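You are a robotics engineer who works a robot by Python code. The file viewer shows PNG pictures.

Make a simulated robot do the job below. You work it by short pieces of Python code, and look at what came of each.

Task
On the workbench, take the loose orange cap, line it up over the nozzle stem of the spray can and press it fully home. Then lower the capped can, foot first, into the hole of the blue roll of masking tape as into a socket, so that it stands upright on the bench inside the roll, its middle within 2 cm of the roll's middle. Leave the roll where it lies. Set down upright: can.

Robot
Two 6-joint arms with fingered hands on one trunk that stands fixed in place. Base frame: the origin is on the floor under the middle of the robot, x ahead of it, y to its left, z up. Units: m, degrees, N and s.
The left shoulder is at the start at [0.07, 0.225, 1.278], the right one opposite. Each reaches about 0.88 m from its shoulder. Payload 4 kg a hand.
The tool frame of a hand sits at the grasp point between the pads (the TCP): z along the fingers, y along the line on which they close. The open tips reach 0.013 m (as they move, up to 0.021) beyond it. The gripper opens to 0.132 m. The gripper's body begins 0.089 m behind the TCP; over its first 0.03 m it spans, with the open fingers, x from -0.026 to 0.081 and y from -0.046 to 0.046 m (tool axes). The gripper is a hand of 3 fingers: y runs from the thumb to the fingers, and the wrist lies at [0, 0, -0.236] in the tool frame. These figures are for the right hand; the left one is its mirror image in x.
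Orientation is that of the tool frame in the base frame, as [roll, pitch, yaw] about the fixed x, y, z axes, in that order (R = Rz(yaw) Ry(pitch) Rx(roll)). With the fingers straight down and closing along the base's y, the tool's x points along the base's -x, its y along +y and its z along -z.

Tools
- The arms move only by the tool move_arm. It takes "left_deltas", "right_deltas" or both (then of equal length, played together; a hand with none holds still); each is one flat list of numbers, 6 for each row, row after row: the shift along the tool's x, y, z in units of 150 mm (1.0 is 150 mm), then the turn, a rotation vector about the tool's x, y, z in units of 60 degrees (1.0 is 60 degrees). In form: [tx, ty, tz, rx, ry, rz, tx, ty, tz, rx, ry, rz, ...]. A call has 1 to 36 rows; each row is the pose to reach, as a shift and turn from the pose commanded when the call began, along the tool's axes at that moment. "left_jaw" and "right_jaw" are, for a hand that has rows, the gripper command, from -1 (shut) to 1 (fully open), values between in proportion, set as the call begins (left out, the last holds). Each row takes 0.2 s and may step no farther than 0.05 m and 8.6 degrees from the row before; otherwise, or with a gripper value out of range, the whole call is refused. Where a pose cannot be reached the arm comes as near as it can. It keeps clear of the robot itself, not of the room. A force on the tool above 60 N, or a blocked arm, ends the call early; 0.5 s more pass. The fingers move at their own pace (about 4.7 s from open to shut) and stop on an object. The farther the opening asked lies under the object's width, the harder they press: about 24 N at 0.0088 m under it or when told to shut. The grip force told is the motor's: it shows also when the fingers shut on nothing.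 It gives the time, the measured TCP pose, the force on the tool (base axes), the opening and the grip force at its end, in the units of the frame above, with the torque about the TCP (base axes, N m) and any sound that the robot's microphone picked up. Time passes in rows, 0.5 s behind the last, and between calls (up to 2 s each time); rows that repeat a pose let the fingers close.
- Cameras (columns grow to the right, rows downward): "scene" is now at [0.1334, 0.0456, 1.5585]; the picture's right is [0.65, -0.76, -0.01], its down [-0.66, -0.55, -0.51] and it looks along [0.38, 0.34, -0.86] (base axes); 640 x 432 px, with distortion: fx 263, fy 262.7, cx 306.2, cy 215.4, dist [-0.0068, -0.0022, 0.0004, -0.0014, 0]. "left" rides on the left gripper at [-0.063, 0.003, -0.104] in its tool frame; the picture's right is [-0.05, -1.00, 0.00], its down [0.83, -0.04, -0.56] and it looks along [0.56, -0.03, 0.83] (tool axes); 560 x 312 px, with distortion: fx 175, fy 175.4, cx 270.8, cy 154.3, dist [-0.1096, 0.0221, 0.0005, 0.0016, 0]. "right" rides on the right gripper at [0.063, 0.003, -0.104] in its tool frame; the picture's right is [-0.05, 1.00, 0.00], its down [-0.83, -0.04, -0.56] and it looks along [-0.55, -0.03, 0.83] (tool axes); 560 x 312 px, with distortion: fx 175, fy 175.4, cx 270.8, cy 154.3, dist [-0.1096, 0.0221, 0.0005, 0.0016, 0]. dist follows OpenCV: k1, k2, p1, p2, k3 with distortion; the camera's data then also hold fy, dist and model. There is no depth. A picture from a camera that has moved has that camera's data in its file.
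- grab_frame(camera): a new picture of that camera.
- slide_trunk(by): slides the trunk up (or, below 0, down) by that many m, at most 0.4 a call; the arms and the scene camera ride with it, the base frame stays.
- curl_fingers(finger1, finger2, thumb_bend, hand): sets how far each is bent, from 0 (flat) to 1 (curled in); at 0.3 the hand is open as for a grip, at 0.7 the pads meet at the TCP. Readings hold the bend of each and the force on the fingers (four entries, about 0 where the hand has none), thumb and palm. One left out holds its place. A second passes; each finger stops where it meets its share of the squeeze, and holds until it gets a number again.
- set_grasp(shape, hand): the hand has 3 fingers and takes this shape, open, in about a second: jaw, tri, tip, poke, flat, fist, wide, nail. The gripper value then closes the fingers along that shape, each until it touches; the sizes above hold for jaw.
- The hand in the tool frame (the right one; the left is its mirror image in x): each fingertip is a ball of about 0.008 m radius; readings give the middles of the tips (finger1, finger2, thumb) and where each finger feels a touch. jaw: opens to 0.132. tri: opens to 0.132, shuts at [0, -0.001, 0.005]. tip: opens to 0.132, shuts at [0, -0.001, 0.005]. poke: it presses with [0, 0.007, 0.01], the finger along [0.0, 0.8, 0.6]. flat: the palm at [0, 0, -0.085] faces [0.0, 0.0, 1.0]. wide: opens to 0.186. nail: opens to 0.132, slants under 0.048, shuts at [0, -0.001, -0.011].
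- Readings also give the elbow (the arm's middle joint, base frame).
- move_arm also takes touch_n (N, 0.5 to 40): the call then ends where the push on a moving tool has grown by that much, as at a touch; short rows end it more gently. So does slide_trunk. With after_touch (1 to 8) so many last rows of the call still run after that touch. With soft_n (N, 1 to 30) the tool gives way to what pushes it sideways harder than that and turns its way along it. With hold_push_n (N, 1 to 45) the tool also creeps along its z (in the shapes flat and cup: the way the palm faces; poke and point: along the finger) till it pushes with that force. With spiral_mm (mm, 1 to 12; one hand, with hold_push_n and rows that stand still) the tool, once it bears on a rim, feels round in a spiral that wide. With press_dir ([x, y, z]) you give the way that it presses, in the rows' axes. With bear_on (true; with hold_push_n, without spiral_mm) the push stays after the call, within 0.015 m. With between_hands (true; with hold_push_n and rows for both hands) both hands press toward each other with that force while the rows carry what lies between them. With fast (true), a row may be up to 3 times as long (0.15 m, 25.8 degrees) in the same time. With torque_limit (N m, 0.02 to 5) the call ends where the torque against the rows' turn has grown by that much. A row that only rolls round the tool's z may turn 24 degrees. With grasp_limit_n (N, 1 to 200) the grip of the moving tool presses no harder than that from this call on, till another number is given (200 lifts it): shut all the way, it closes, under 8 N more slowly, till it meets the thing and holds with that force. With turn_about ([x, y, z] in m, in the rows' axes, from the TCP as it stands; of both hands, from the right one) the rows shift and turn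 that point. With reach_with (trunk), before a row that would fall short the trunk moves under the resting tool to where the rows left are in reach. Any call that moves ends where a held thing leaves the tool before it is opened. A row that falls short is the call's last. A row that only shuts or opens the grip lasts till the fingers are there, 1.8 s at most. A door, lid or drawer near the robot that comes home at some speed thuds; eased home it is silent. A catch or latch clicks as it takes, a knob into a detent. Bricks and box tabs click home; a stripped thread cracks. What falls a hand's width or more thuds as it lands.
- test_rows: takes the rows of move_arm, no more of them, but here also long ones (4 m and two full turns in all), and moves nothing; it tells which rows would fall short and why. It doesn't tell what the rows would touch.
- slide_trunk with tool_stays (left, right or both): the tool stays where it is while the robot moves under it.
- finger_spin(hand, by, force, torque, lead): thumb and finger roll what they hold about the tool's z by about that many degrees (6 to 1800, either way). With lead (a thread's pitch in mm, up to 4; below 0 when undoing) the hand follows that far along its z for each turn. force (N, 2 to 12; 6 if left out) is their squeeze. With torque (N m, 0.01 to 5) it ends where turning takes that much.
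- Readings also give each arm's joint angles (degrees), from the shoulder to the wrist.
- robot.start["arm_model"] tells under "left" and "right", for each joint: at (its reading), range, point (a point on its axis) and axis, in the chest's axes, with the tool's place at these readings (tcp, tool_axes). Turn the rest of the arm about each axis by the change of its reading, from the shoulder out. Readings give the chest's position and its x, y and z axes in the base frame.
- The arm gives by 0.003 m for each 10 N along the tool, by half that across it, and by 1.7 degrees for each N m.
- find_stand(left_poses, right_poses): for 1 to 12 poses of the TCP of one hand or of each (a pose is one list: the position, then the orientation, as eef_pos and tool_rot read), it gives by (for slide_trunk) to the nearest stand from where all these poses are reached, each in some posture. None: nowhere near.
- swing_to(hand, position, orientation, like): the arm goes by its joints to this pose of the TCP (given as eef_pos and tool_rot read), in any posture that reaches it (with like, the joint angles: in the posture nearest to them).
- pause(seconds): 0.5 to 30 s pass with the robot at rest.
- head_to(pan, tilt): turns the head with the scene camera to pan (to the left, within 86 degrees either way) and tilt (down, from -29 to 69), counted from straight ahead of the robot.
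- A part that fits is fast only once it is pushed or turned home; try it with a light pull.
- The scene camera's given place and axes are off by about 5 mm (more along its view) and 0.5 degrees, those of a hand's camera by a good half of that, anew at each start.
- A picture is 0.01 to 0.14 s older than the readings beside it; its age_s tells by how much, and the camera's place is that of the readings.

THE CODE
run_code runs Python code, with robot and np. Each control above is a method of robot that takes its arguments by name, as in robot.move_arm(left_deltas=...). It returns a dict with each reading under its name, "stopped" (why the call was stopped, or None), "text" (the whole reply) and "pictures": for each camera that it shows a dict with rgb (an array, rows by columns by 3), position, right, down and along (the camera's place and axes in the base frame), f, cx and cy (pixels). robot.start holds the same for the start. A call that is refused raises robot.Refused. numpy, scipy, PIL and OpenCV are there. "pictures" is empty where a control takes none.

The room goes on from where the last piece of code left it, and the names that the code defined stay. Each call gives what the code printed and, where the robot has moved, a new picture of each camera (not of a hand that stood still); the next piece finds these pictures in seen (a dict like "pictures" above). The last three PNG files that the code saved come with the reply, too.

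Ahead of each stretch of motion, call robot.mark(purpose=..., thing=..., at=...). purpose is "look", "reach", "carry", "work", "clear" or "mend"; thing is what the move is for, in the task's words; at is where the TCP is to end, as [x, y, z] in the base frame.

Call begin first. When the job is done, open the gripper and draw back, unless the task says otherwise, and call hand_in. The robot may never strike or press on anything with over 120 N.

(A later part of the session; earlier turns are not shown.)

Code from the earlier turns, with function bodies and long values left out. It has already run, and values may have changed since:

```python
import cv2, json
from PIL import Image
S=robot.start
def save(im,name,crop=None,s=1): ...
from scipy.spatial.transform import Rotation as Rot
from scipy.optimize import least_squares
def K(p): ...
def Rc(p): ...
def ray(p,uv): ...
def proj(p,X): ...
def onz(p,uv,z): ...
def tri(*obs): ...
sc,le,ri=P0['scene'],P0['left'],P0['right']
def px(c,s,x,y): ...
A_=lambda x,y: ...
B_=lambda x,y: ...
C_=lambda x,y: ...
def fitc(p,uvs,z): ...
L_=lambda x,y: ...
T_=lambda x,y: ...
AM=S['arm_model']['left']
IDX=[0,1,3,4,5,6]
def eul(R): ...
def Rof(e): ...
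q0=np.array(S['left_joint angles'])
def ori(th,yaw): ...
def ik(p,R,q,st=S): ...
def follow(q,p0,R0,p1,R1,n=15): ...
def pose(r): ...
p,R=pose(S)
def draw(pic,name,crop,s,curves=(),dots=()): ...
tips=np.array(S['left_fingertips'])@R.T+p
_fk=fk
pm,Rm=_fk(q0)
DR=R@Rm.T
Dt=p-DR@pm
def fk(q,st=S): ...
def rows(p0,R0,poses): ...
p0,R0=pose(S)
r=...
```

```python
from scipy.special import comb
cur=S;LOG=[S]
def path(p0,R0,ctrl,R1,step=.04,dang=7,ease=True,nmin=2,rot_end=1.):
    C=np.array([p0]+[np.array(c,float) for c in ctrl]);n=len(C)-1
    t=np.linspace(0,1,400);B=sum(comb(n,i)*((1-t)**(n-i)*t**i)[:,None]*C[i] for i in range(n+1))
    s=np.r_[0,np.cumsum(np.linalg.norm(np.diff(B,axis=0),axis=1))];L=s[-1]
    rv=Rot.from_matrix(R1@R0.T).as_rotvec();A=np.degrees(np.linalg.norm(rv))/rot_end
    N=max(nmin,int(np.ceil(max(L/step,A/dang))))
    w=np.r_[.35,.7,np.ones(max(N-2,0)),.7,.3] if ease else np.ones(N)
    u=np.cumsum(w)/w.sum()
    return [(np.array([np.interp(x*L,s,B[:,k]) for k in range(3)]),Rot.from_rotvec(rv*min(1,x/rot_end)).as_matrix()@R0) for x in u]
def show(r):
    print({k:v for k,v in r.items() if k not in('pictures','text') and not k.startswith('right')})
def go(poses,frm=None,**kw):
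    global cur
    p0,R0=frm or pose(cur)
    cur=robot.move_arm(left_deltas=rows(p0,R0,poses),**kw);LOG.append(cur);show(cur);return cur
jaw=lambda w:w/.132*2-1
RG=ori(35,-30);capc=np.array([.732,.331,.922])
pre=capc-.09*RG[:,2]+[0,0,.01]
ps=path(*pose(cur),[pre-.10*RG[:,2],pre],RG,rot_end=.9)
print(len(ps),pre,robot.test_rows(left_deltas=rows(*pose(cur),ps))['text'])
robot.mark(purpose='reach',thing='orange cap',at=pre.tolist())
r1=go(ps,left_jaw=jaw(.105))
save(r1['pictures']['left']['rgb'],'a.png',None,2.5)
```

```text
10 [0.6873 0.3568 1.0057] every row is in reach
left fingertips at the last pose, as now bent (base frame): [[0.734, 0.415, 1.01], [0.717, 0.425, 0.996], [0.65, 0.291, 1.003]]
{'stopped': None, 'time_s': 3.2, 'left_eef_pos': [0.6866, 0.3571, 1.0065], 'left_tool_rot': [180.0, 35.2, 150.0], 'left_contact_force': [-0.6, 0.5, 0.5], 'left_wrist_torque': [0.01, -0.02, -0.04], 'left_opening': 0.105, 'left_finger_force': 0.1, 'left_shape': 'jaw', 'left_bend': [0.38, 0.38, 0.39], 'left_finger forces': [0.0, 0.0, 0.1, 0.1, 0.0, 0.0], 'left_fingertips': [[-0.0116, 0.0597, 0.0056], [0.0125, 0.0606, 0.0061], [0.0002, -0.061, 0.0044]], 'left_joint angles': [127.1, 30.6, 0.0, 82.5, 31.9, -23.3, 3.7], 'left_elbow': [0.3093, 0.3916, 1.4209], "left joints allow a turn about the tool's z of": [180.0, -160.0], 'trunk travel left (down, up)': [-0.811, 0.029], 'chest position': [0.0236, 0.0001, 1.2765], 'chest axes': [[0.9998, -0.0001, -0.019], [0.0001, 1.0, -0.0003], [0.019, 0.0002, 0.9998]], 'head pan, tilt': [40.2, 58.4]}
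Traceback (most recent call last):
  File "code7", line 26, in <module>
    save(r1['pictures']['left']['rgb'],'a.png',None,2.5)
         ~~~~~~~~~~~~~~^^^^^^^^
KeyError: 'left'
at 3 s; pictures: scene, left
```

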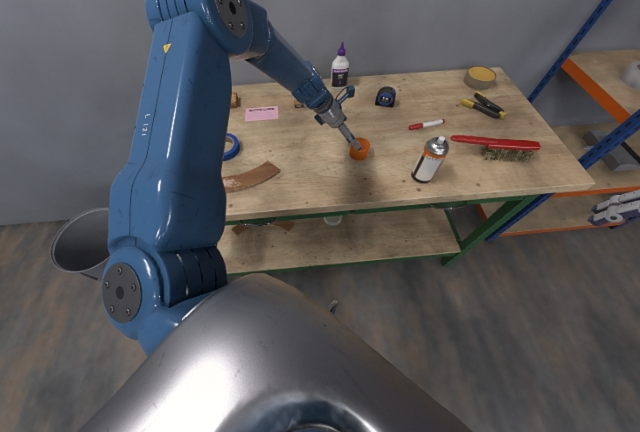

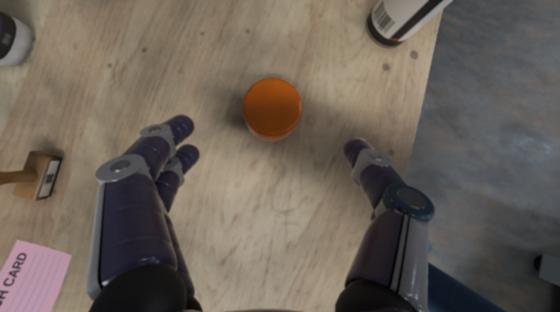

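```python
def shot(cam='left',n=1):
    ps=[robot.grab_frame(camera=cam)['pictures'][cam] for i in range(n)]
    p=dict(ps[-1]);p['rgb']=np.mean([q['rgb'] for q in ps],0).round().astype(np.uint8);return p
l1=seen['left'];s1=seen['scene']
print({k:v for k,v in l1.items() if k!='rgb'})
for st,pic in((S,le),(r1,l1)):
    p,R=pose(st);print(R.T@(pic['position']-p),(R.T@Rc(pic)).T.ravel())
print(_fk(r1['left_joint angles'],r1)[0],eul(_fk(r1['left_joint angles'],r1)[1]))
save(l1['rgb'],'a.png',None,2.5)
save(l1['rgb'],'b.png',(220,0,460,160),6)
```

```text
{'position': array([0.6807, 0.3656, 1.1275]), 'right': array([-0.4625, -0.8861,  0.0289]), 'down': array([-0.8866,  0.462 , -0.0232]), 'along': array([ 0.0072, -0.0364, -0.9993]), 'f': 175.0, 'cx': 270.8, 'cy': 154.3, 'fy': 175.4, 'dist': array([-0.1096,  0.0221,  0.0005,  0.0016,  0.    ]), 'model': 'radial', 'age_s': 0.019}
[-0.0619  0.0022 -0.1026] [-0.053  -0.9986  0.0016  0.8303 -0.045  -0.5555  0.5548 -0.0281  0.8315]
[-0.0621  0.0044 -0.1043] [-0.0514 -0.9987  0.0009  0.8295 -0.0432 -0.5568  0.5561 -0.0279  0.8307]
[0.6668 0.3572 1.0187] [179.3248  36.1325 149.5623]
at 3 s; pictures: a.png, b.png
```

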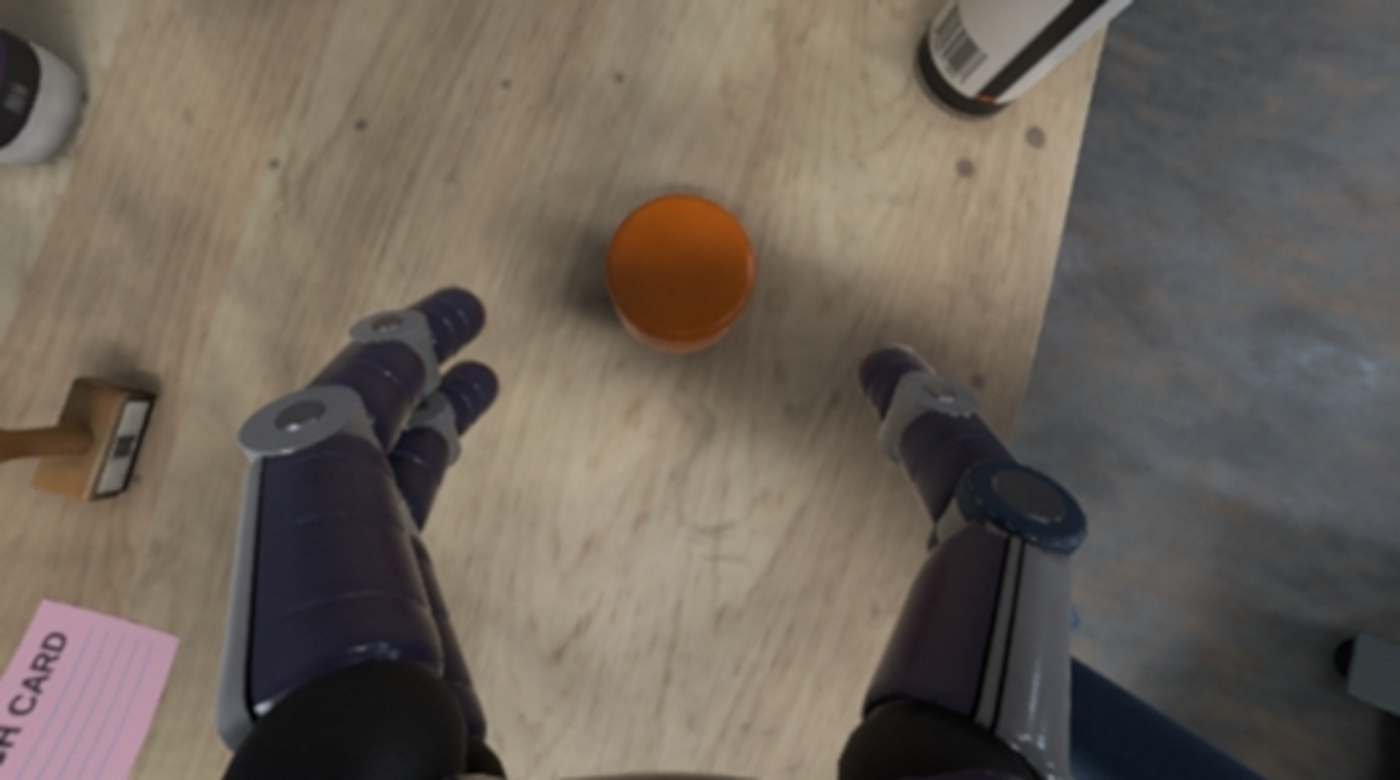

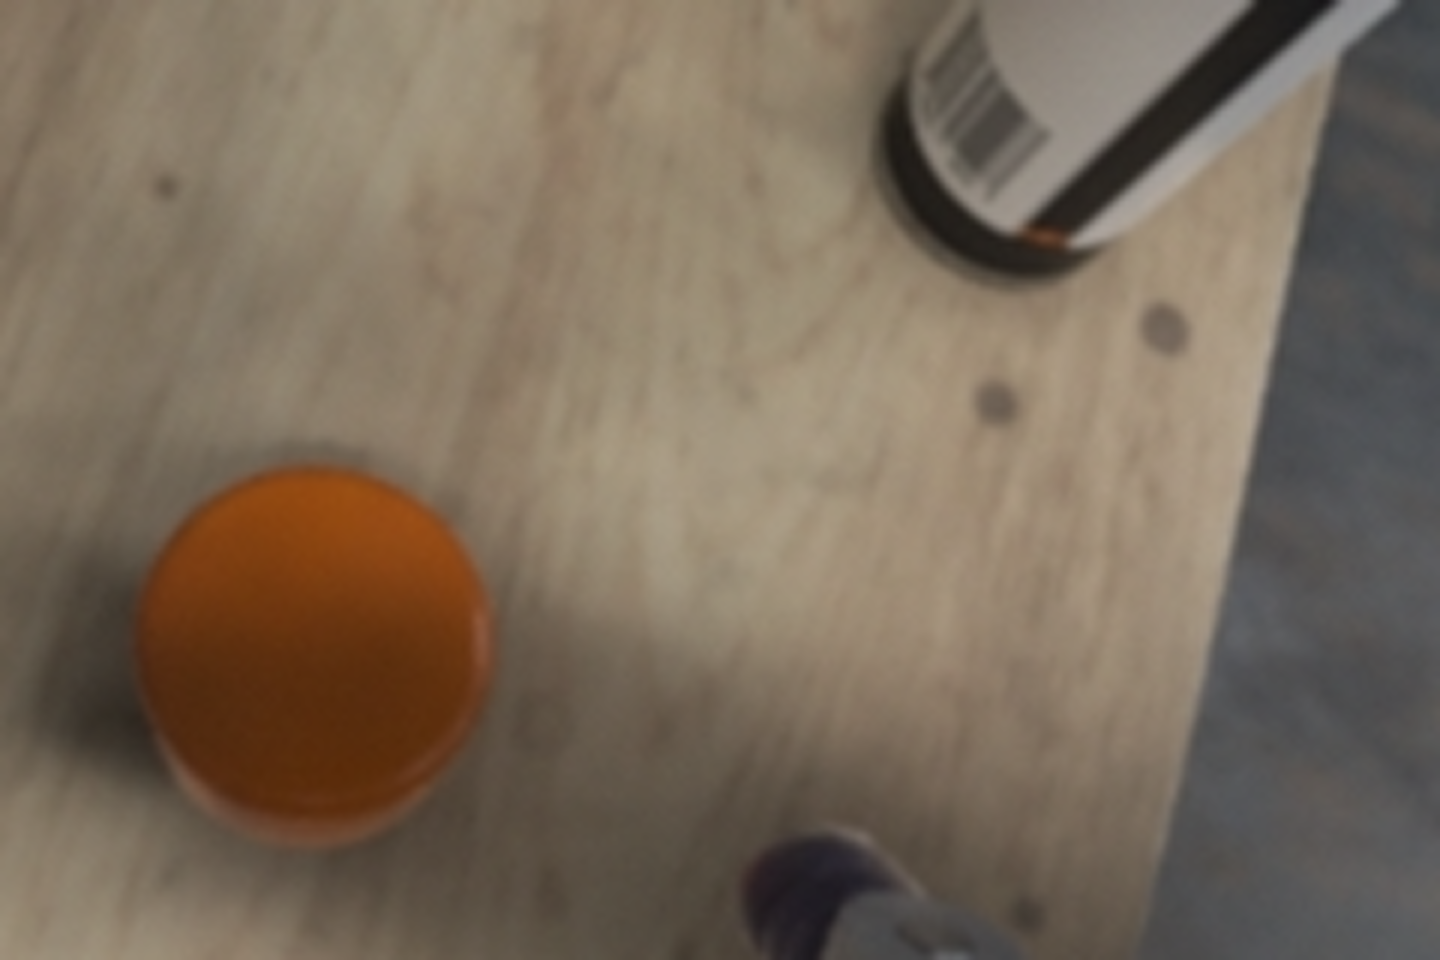

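```python
D_=lambda x,y:px((220,0),6,x,y)
print(tri((sc,B_(686,609)),(l1,D_(996,403))),tri((sc,B_(838,696)),(l1,D_(1164,329))),tri((sc,B_(304,586)),(l1,D_(1028,913)),(ri,C_(634,200))))
top=[D_(*q) for q in[(138,635),(160,555),(225,488),(312,464),(400,486),(465,550),(492,640),(470,722),(310,812)]]
for z in(.935,.94,.945):print(z,fitc(l1,top,z))
for z in(.888,.893,.898):
    print(z,'capfoot',onz(l1,D_(308,849),z),'can',fitc(l1,[D_(*q) for q in[(895,95),(882,140),(895,190),(930,238),(975,268),(1025,278),(1075,268)]],z))
print(tri((sc,B_(253,243)),(ri,C_(731,318)),(l1,D_(315,638))))
```

```text
(array([0.7183, 0.1528, 0.9022]), [array([-0.3,  0.2]), array([ 0.2, -0.7])]) (array([0.7169, 0.1   , 0.9031]), [array([-0.4,  0.3]), array([ 0.4, -1. ])]) (array([0.6301, 0.2305, 0.9293]), [array([3.2, 1.6]), array([-6.5, -8.1]), array([ 7.2, -4.3])])
0.935 (array([0.7298, 0.332 , 0.0331]), np.float64(0.00025020124085502887))
0.94 (array([0.7285, 0.3328, 0.0322]), np.float64(0.00024370250756722278))
0.945 (array([0.7272, 0.3337, 0.0314]), np.float64(0.00023720377417505226))
0.888 capfoot [0.6984 0.3484 0.888 ] can (array([0.777 , 0.1009, 0.0339]), np.float64(0.00038729187613167904))
0.893 capfoot [0.698  0.3487 0.893 ] can (array([0.775 , 0.1064, 0.0332]), np.float64(0.0003792064508156556))
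0.898 capfoot [0.6977 0.3491 0.898 ] can (array([0.7729, 0.112 , 0.0325]), np.float64(0.0003711210254952607))
(array([0.7303, 0.3318, 0.9373]), [array([-0.3,  0.2]), array([ 0.2, -0.1]), array([ 0.1, -1.6])])
at 3 s; pictures: none, as the robot has not moved
```

```python
g=np.array([.7272,.3333,.923])-.005*RG[:,2]
robot.mark(purpose='reach',thing='orange cap',at=g.tolist())
r2=go(path(pre,RG,[g],RG,step=.025),frm=(pre,RG))
l2=shot();save(l2['rgb'],'a.png',None,2.5)
s2=shot('scene');save(s2['rgb'],'b.png',(310,100,400,180),10)
```

```text
{'stopped': None, 'time_s': 4.8, 'left_eef_pos': [0.7244, 0.3362, 0.9279], 'left_tool_rot': [-180.0, 34.9, 150.0], 'left_contact_force': [0.3, 0.2, 0.2], 'left_wrist_torque': [-0.04, -0.04, 0.0], 'left_opening': 0.105, 'left_finger_force': 0.0, 'left_shape': 'jaw', 'left_bend': [0.38, 0.38, 0.39], 'left_finger forces': [0.0, 0.0, 0.0, 0.0, 0.0, 0.0], 'left_fingertips': [[-0.0116, 0.0597, 0.0056], [0.0125, 0.0606, 0.0061], [0.0002, -0.061, 0.0044]], 'left_joint angles': [110.3, 22.4, 0.0, 68.1, 50.4, -26.2, -6.0], 'left_elbow': [0.3587, 0.3495, 1.3548], "left joints allow a turn about the tool's z of": [170.0, -170.0], 'trunk travel left (down, up)': [-0.811, 0.029], 'chest position': [0.0239, -0.0002, 1.2765], 'chest axes': [[0.9998, -0.0001, -0.0193], [0.0001, 1.0, 0.0], [0.0193, 0.0, 0.9998]], 'head pan, tilt': [40.2, 58.4]}
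at 5 s; pictures: scene, left, a.png, b.png
```

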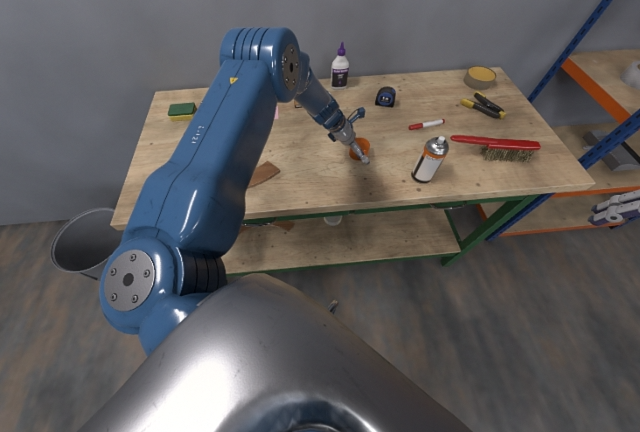

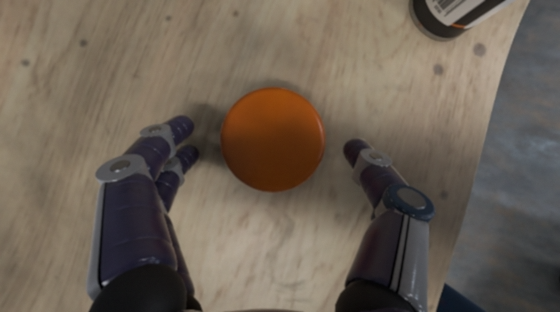

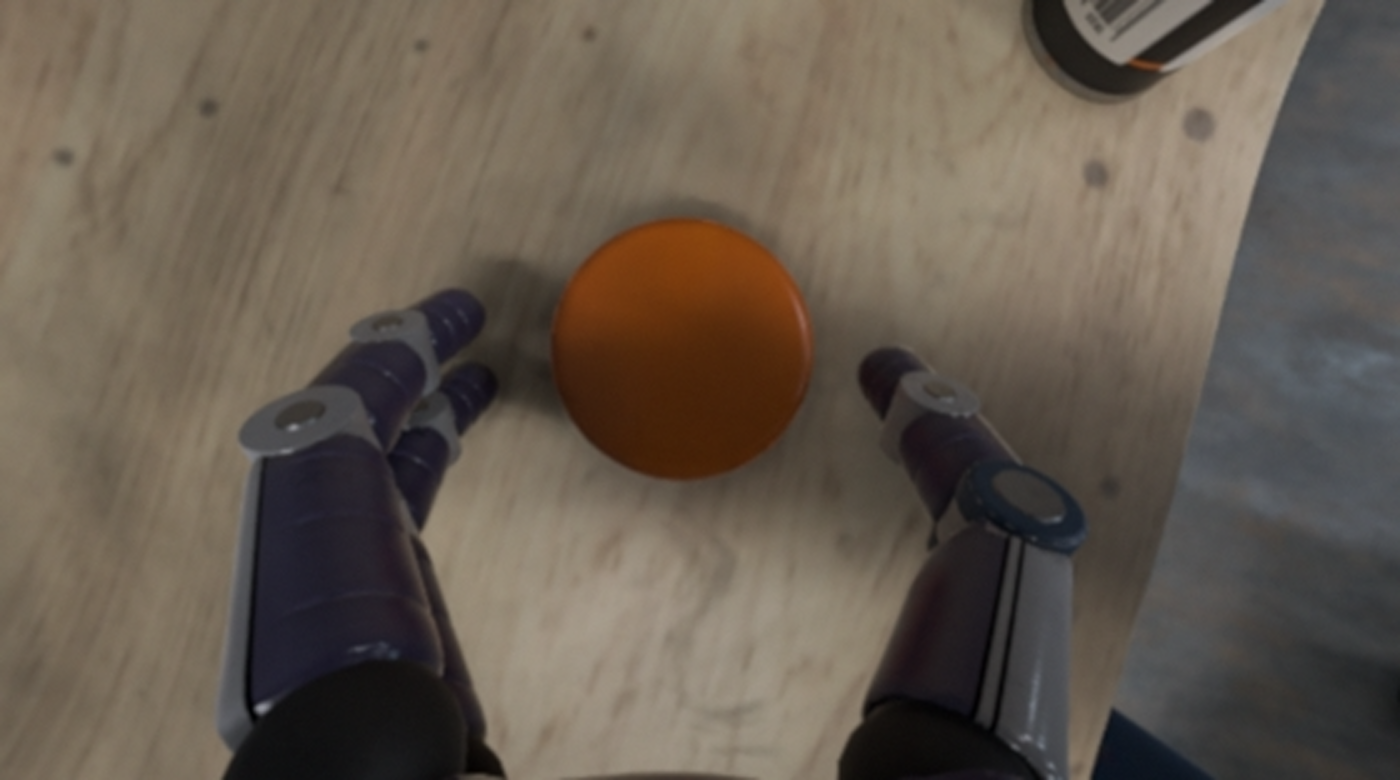

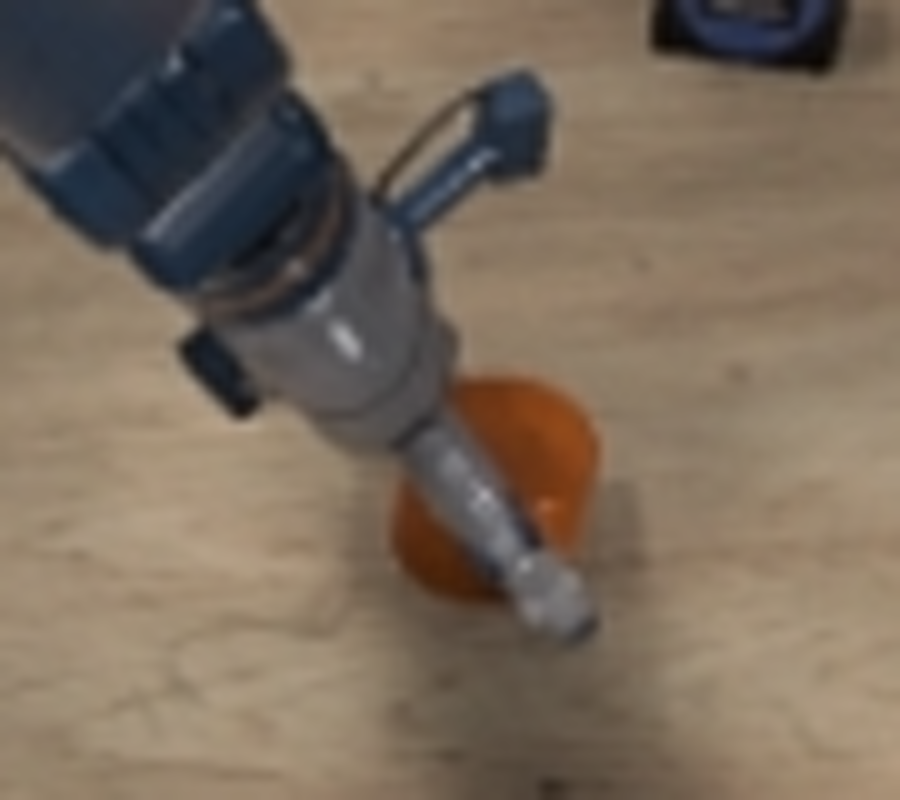

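```python
from scipy.ndimage import map_coordinates,gaussian_filter,gaussian_filter1d
def circ(c,r,n=90,R=np.eye(3),a0=0,a1=360):
    a=np.radians(np.linspace(a0,a1,n,endpoint=False));return np.array(c)+r*np.c_[np.cos(a),np.sin(a),0*a]@R.T
def edges(pic,F,c,r,w=4,sign=-1,**k):
    U=proj(pic,circ(c,r,**k));V=proj(pic,circ(c,r*1.02,**k))-U;V/=np.linalg.norm(V,axis=1)[:,None]
    t=np.arange(-w,w+.01,.1);out=[];st=[]
    for u,v in zip(U,V):
        q=u+t[:,None]*v
        if q.min()<1 or q[:,0].max()>F.shape[1]-2 or q[:,1].max()>F.shape[0]-2: continue
        g=gaussian_filter1d(map_coordinates(F,[q[:,1],q[:,0]],order=1),6,order=1,mode='nearest');g=g*sign if sign else abs(g)
        i=g.argmax();out.append(q[i]);st.append(g[i])
    return np.array(out),np.array(st)
def sat(pic):
    f=pic['rgb'].astype(float);return (f[...,0]-f[...,2])/(f[...,0]+8)
blue=lambda pic:-pic['rgb'][...,2].astype(float)
e1,_=edges(l1,blue(l1),[.7275,.3335,.944],.0315,a0=-125,a1=65,n=40)
e2,_=edges(l2,blue(l2),[.7275,.3335,.944],.0315)
def res(a): return np.concatenate([np.linalg.norm(onz(p,e,a[2])[:,:2]-a[:2],axis=1)-a[3] for p,e in((l1,e1),(l2,e2))])
o=least_squares(res,[.7275,.3335,.944,.0315],loss='soft_l1',f_scale=.0003);print(o.x,o.fun.std())
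p,R=pose(r2);print(l2['position'],R.T@(l2['position']-p),RG.T@(l2['position']-g),RG.T@(l1['position']-pre))
E_=lambda x,y:px((0,0),2.5,x,y)
for a,b in(((273,163),(63,157)),((360,125),(208,107)),((505,84),(421,45)),((619,77),(589,34)),((965,168),(1096,174)),((1035,137),(1199,124)),((979,381),(1108,486))):
    print(tri((l1,E_(*a)),(l2,E_(*b))))
pc=l2['position']-RG@np.array([-.063,.003,-.104])
draw(l2,'a.png',(130,70,430,230),5,curves=[circ(o.x[:3],o.x[3])]+[circ(t,.008) for t in np.array(r2['left_fingertips'])@RG.T+pc])
```

```text
[0.7271 0.3345 0.9508 0.03  ] 0.0007603546270148407
[0.7194 0.343  1.0506] [-0.0639  0.0034 -0.1051] [-0.0637  0.0045 -0.1062] [-0.0616  0.0043 -0.1055]
(array([0.9033, 0.5038, 0.903 ]), [array([-0.2, -0.5]), array([0.7, 0.9])])
(array([0.8961, 0.4479, 0.9038]), [array([-0.1, -0.7]), array([0.3, 1.2])])
(array([0.8734, 0.3644, 0.9064]), [array([ 0.2, -0.8]), array([-0.2,  1.2])])
(array([0.8408, 0.3099, 0.9136]), [array([ 0.2, -0.2]), array([-0.3,  0.3])])
(array([0.7175, 0.1552, 0.9045]), [array([ 0.1, -0.6]), array([-0.3,  0.8])])
(array([0.7161, 0.103 , 0.9052]), [array([ 0.1, -0.6]), array([-0.4,  1. ])])
(array([0.6073, 0.2063, 0.8998]), [array([ 0.1, -0.1]), array([-0.2,  0.1])])
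at 5 s; pictures: a.png
```

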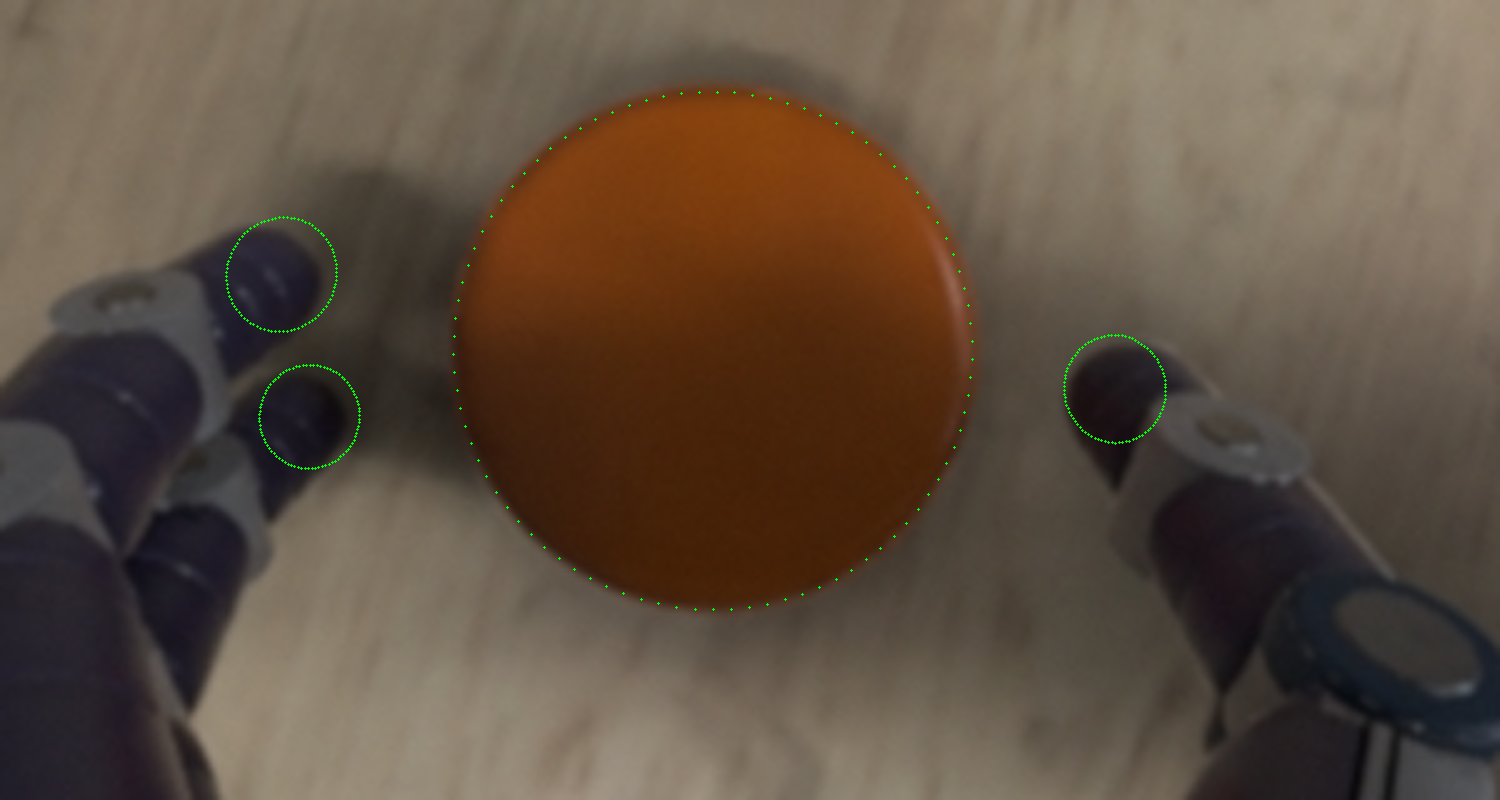

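```python
r3=go([(g,RG)],frm=(g,RG),left_jaw=-1)
print(r3['text'])
l3=shot();save(l3['rgb'],'a.png',(130,70,430,230),5)
```

```text
{'stopped': None, 'time_s': 9.3, 'left_eef_pos': [0.7243, 0.336, 0.928], 'left_tool_rot': [179.9, 34.9, 150.0], 'left_contact_force': [-0.6, -0.8, 1.2], 'left_mean force': [0.05, -0.03, 0.0], 'left_wrist_torque': [0.04, 0.01, 0.01], 'left_opening': 0.0517, 'left_finger_force': 24.2, 'left_shape': 'jaw', 'left_bend': [0.62, 0.62, 0.45], 'left_finger forces': [14.0, 12.7, 0.1, 0.1, 26.3, 0.0], 'left_fingertips': [[-0.0123, 0.0209, 0.0054], [0.0127, 0.0211, 0.0059], [0.0, -0.0535, 0.0041]], 'left_touch': [[-0.0103, 0.0161, 0.0058], [0.0102, 0.0159, 0.006], [-0.0013, -0.0474, 0.004]], 'left_joint angles': [110.4, 22.4, 0.0, 68.3, 50.6, -26.0, -6.2], 'left_elbow': [0.3587, 0.3495, 1.3548], "left joints allow a turn about the tool's z of": [170.0, -170.0], 'trunk travel left (down, up)': [-0.811, 0.029], 'chest position': [0.0237, -0.0001, 1.2765], 'chest axes': [[0.9998, -0.0001, -0.0191], [0.0001, 1.0, 0.0], [0.0191, 0.0, 0.9998]], 'head pan, tilt': [40.2, 58.4]}
time_s: 9.3
left_eef_pos: [0.7243, 0.336, 0.928]
left_tool_rot: [179.9, 34.9, 150.0]
left_contact_force: [-0.6, -0.8, 1.2]
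left_mean force: [0.05, -0.03, 0.0]
left_wrist_torque: [0.04, 0.01, 0.01]
left_opening: 0.0517
left_finger_force: 24.2
left_shape: jaw
left_bend: [0.62, 0.62, 0.45]
left_finger forces: [14.0, 12.7, 0.1, 0.1, 26.3, 0.0]
left_fingertips: [[-0.0123, 0.0209, 0.0054], [0.0127, 0.0211, 0.0059], [0.0, -0.0535, 0.0041]]
left_touch: [[-0.0103, 0.0161, 0.0058], [0.0102, 0.0159, 0.006], [-0.0013, -0.0474, 0.004]]
left_joint angles: [110.4, 22.4, 0.0, 68.3, 50.6, -26.0, -6.2]
left_elbow: [0.3587, 0.3495, 1.3548]
right_eef_pos: [0.5464, -0.2244, 1.2397]
right_tool_rot: [-180.0, -0.2, -179.9]
right_contact_force: [0.4, -0.3, -0.4]
right_mean force: [-0.01, 0.07, 0.07]
right_wrist_torque: [-0.01, 0.01, -0.01]
right_opening: 0.132
right_finger_force: 0.1
right_shape: jaw
right_bend: [0.3, 0.3, 0.3]
right_finger forces: [0.0, 0.0, 0.0, 0.1, 0.1, 0.1]
right_fingertips: [[0.0119, 0.0738, 0.0052], [-0.012, 0.0732, 0.0053], [-0.0002, -0.0752, 0.0041]]
right_joint angles: [159.5, 0.0, 0.0, 90.0, 0.0, -68.6, -90.0]
right_elbow: [0.2103, -0.2257, 1.5674]
left joints allow a turn about the tool's z of: [170.0, -170.0]
trunk travel left (down, up): [-0.811, 0.029]
chest position: [0.0237, -0.0001, 1.2765]
chest axes: [[0.9998, -0.0001, -0.0191], [0.0001, 1.0, 0.0], [0.0191, 0.0, 0.9998]]
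head pan, tilt: [40.2, 58.4]
at 9 s; pictures: scene, left, a.png
```

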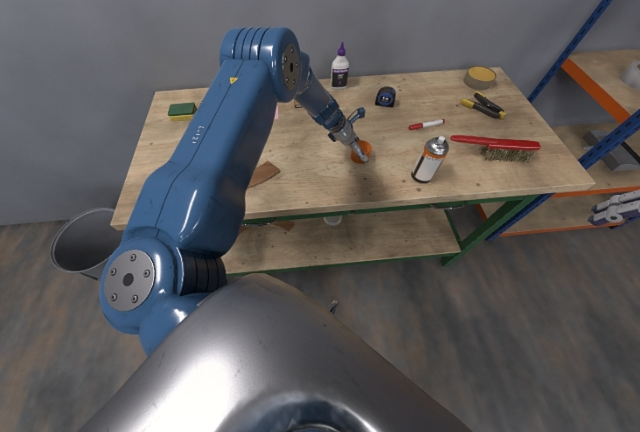

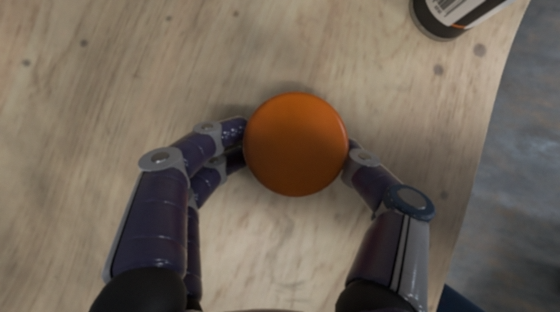

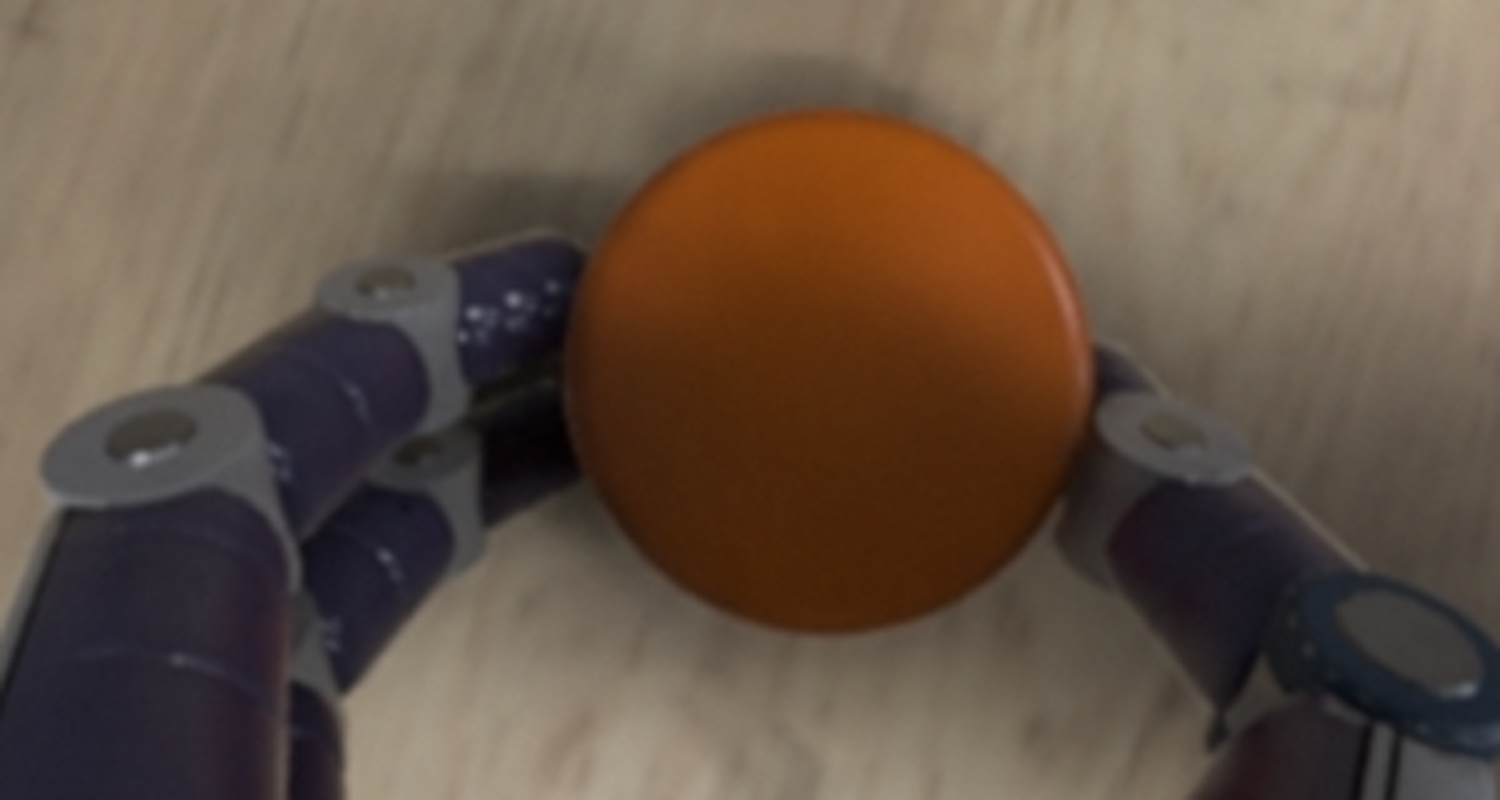

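```python
off=RG@np.array([0,-.015,.005])
can=np.array([.775,.113])
over=np.r_[can-off[:2],1.113]
d=over[:2]-g[:2];d/=np.linalg.norm(d)
w1=over-np.r_[d*.078,0]
ps=path(g,RG,[g+[0,0,.10],[*(g[:2]+d*.03),1.113],w1],RG,step=.035)
print(w1,robot.test_rows(left_deltas=rows(g,RG,ps))['text'])
robot.mark(purpose='carry',thing='orange cap',at=w1.tolist())
r4=go(ps,frm=(g,RG))
l4=shot();save(l4['rgb'],'a.png',None,2.5)
s4=shot('scene');save(s4['rgb'],'b.png',(360,90,470,190),10)
```

```text
[0.7599 0.2028 1.113 ] every row is in reach
left fingertips at the last pose, as now bent (base frame): [[0.78, 0.215, 1.116], [0.763, 0.224, 1.102], [0.734, 0.156, 1.111]]
{'stopped': None, 'time_s': 11.7, 'left_eef_pos': [0.758, 0.202, 1.1134], 'left_tool_rot': [179.8, 34.9, 150.1], 'left_contact_force': [-0.1, 0.5, 0.6], 'left_wrist_torque': [0.03, 0.0, -0.02], 'left_opening': 0.0517, 'left_finger_force': 24.0, 'left_shape': 'jaw', 'left_bend': [0.62, 0.62, 0.45], 'left_finger forces': [13.9, 12.3, 0.0, 0.1, 26.3, 0.0], 'left_fingertips': [[-0.0123, 0.0209, 0.0054], [0.0127, 0.0211, 0.0059], [0.0, -0.0535, 0.0041]], 'left_touch': [[-0.0108, 0.016, 0.0048], [0.0102, 0.0155, 0.0061], [-0.0013, -0.0485, 0.0045]], 'left_joint angles': [131.2, 5.8, 0.0, 73.8, 31.6, -30.6, 31.0], 'left_elbow': [0.3292, 0.2581, 1.4635], "left joints allow a turn about the tool's z of": [200.0, -140.0], 'trunk travel left (down, up)': [-0.811, 0.029], 'chest position': [0.0237, -0.0001, 1.2765], 'chest axes': [[0.9998, -0.0001, -0.0191], [0.0001, 1.0, -0.0001], [0.0191, 0.0001, 0.9998]], 'head pan, tilt': [40.2, 58.4]}
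at 12 s; pictures: scene, left, a.png, b.png
```

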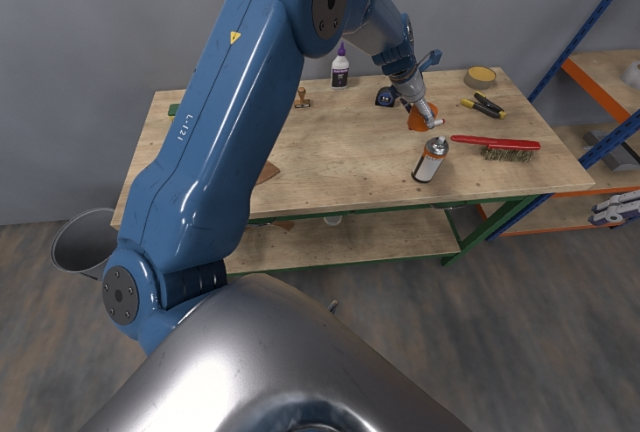

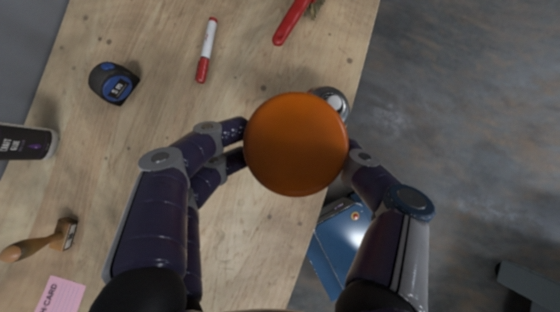

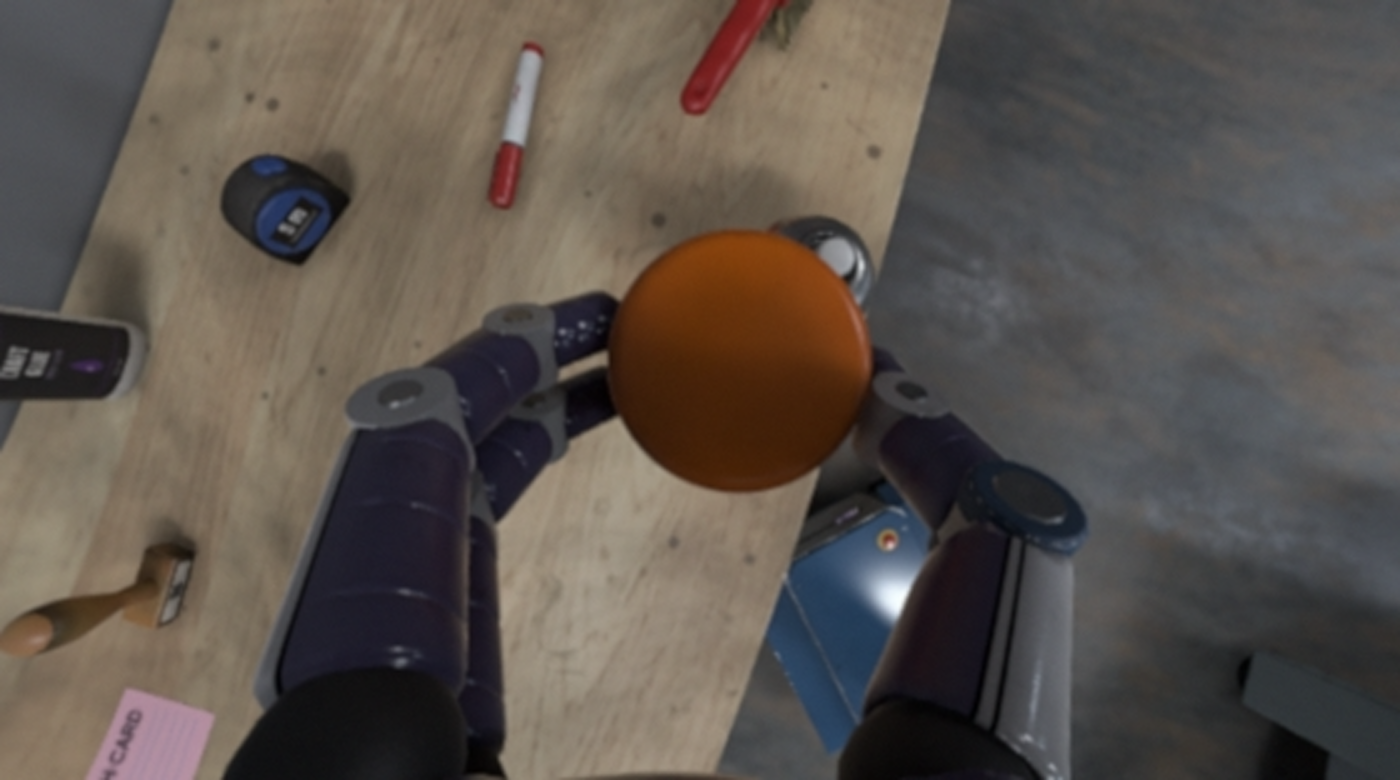

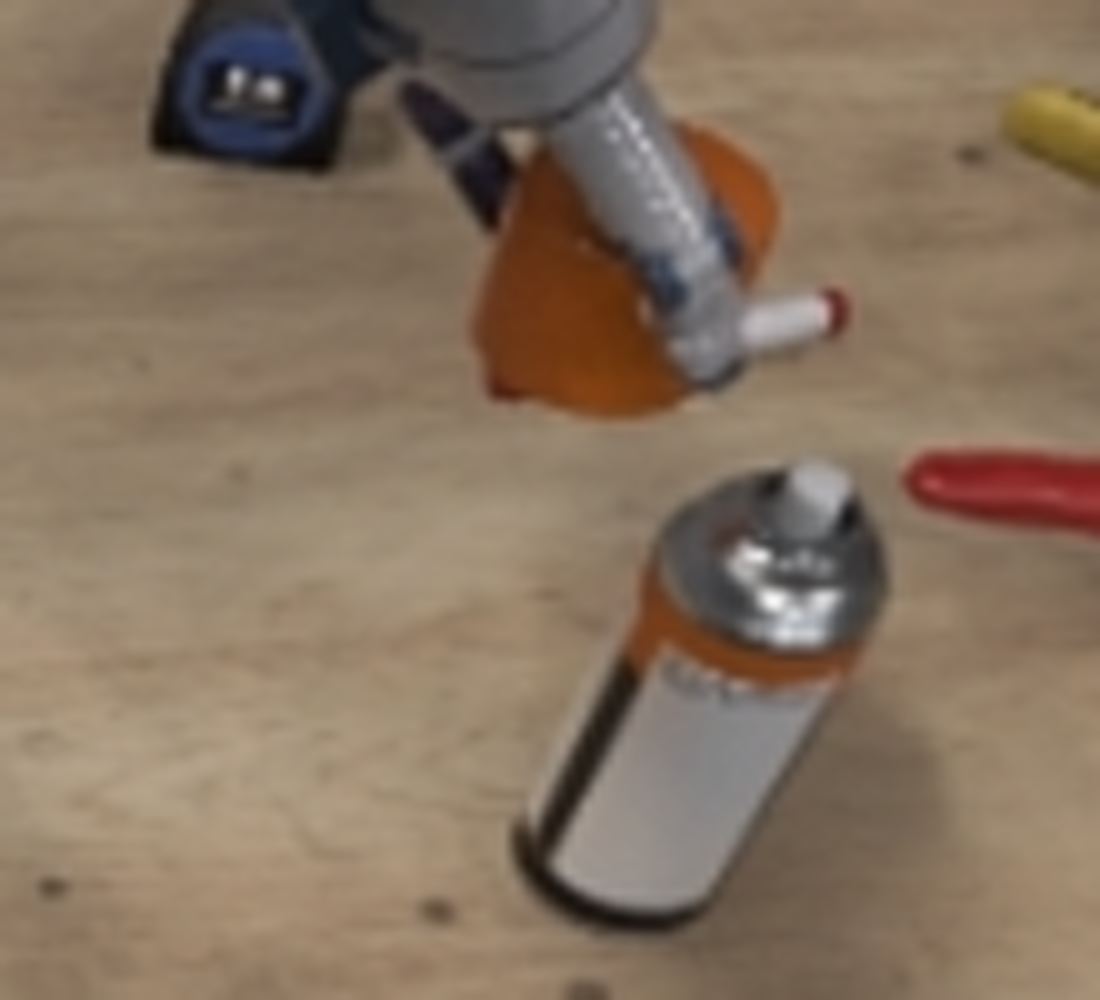

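```python
def corr(pic,a):
    q=dict(pic);R=Rc(pic);q['position']=pic['position']+R@a[:3];R=R@Rot.from_rotvec(a[3:6]).as_matrix()
    q['right'],q['down'],q['along']=R.T;return q
X0,Y0,RES,NX,NY=.25,-.15,.001,950,1050
def topv(pic,z):
    gx,gy=np.meshgrid(X0+RES*np.arange(NX),Y0+RES*np.arange(NY))
    c=(np.stack([gx,gy,0*gx+z],-1)-pic['position'])@Rc(pic);x,y=c[...,0]/c[...,2],c[...,1]/c[...,2];r2=x*x+y*y
    k1,k2,p1,p2,_=pic['dist'];f=1+k1*r2+k2*r2*r2
    u=pic['f']*(x*f+2*p1*x*y+p2*(r2+2*x*x))+pic['cx'];v=pic['fy']*(y*f+p1*(r2+2*y*y)+2*p2*x*y)+pic['cy']
    u[c[...,2]<.02]=-99
    im=cv2.remap(pic['rgb'].astype(np.float32),u.astype(np.float32),v.astype(np.float32),cv2.INTER_CUBIC)
    r,g_,b=im[...,0]+1,im[...,1]+1,im[...,2]+1
    m=(r>65)&(r/b>1.13)&(r/b<1.75)&(r/g_<1.27)&(r/g_>1.02)&((gx-.188)*.697+(gy-.581)*.717>.005)
    m=cv2.morphologyEx(m.astype(np.uint8),cv2.MORPH_CLOSE,np.ones((13,13)))
    m=cv2.erode(m,np.ones((13,13)))
    L=np.log(np.clip(im.mean(-1),1,None));return (gaussian_filter(L,1.3)-gaussian_filter(L,6)).astype(np.float32),m
def match(pa,pb,z,sr=14,h=20,th=.72):
    A,ma=topv(pa,z);B,mb=topv(pb,z);out=[];m=ma&mb
    for y in range(h+sr,NY-h-sr-1,20):
        for x in range(h+sr,NX-h-sr-1,20):
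            if m[y-h:y+h+1,x-h:x+h+1].min()==0: continue
            c=cv2.matchTemplate(B[y-h-sr:y+h+sr+1,x-h-sr:x+h+sr+1],A[y-h:y+h+1,x-h:x+h+1],cv2.TM_CCOEFF_NORMED)
            j,i=np.unravel_index(c.argmax(),c.shape)
            if c[j,i]<th or min(i,j)==0 or max(i,j)==2*sr: continue
            gr=np.array([c[j,i+1]-c[j,i-1],c[j+1,i]-c[j-1,i]])/2;xy=(c[j+1,i+1]+c[j-1,i-1]-c[j+1,i-1]-c[j-1,i+1])/4
            H=np.array([[c[j,i+1]+c[j,i-1]-2*c[j,i],xy],[xy,c[j+1,i]+c[j-1,i]-2*c[j,i]]])
            if np.linalg.eigvalsh(H).max()>-.006: continue
            dd=-np.linalg.solve(H,gr)
            out.append(np.r_[proj(pa,[X0+x*RES,Y0+y*RES,z]),proj(pb,[X0+(x+i-sr+dd[0])*RES,Y0+(y+j-sr+dd[1])*RES,z])])
    return np.array(out)
V={'le':le,'l1':l1,'l2':l2,'l4':l4,'sc':sc}
pairs=[('l1','l2'),('l1','l4'),('l2','l4'),('le','l1'),('le','l4'),('sc','l1'),('sc','l4'),('sc','le'),('sc','l2')]
def cams(x):
    out={};i=13
    for k,p in V.items():
        if k=='sc': out[k]=corr(p,x[7:13])
        else: out[k]=corr(p,x[1:7]+x[i:i+6]);i+=6
    return out
def ba(M):
    n=len(V)-1;d=np.radians
    sig=np.r_[[.003]*3,[d(.3)]*3,.005,.005,.008,[d(.5)]*3,([.0007]*3+[d(.08)]*3)*n]
    def f(x):
        C=cams(x);o=[x[1:]/sig]
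        for (a,b),m in M.items():
            if len(m):
                e=(onz(C[a],m[:,:2],x[0])-onz(C[b],m[:,2:],x[0]))[:,:2].ravel()/(.0012 if a=='sc' else .0006);o.append(e/(1+e*e/4)**.25)
        return np.concatenate(o)
    return least_squares(f,np.r_[.9,0*sig],x_scale=.001)
C=V;zb=.9
for it in range(2):
    M={(a,b):match(C[a],C[b],zb,sr=14 if it==0 else 4) for a,b in pairs};o=ba(M);C=cams(o.x);zb=o.x[0]
    print({k:len(v) for k,v in M.items()},zb,o.fun.std());print(o.x[1:].reshape(-1,6))
xb=o.x;print(np.sqrt(np.diag(np.linalg.inv(o.jac.T@o.jac)))[:13])
save(l4['rgb'],'a.png',(295,75,365,135),16)
save(l2['rgb'],'b.png',(400,0,520,60),10)
```

```text
{('l1', 'l2'): 78, ('l1', 'l4'): 100, ('l2', 'l4'): 12, ('le', 'l1'): 6, ('le', 'l4'): 4, ('sc', 'l1'): 165, ('sc', 'l4'): 200, ('sc', 'le'): 41, ('sc', 'l2'): 52} 0.9039234507756314 0.41545255268490955
[[ 0.0002 -0.0002  0.0014  0.001  -0.003  -0.0046]
 [-0.0005 -0.0027 -0.006   0.0033 -0.0065  0.0091]
 [-0.0002  0.     -0.0001 -0.     -0.0003  0.0003]
 [ 0.0004 -0.0008  0.0001  0.0016  0.0007  0.0001]
 [ 0.0004  0.0003  0.     -0.0006 -0.0001 -0.0004]
 [-0.0006  0.0004  0.0001 -0.0009 -0.0005 -0.0003]]
{('l1', 'l2'): 72, ('l1', 'l4'): 99, ('l2', 'l4'): 11, ('le', 'l1'): 7, ('le', 'l4'): 5, ('sc', 'l1'): 176, ('sc', 'l4'): 217, ('sc', 'le'): 94, ('sc', 'l2'): 58} 0.9038953928308981 0.4139650038161353
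[[ 0.0002 -0.0006  0.0014  0.0013 -0.0028 -0.0043]
 [-0.0002 -0.003  -0.0062  0.003  -0.0063  0.0091]
 [-0.0002  0.     -0.0001 -0.0003 -0.0004  0.001 ]
 [ 0.0006 -0.0009  0.0002  0.0013  0.0003 -0.0001]
 [ 0.0003  0.0003  0.0001 -0.0004  0.0003 -0.0007]
 [-0.0006  0.0005 -0.     -0.0005 -0.0004 -0.0004]]
[0.0023 0.0022 0.0011 0.0019 0.001  0.0009 0.002  0.0018 0.0025 0.0019 0.0006 0.0012 0.0017]
at 12 s; pictures: a.png, b.png
```

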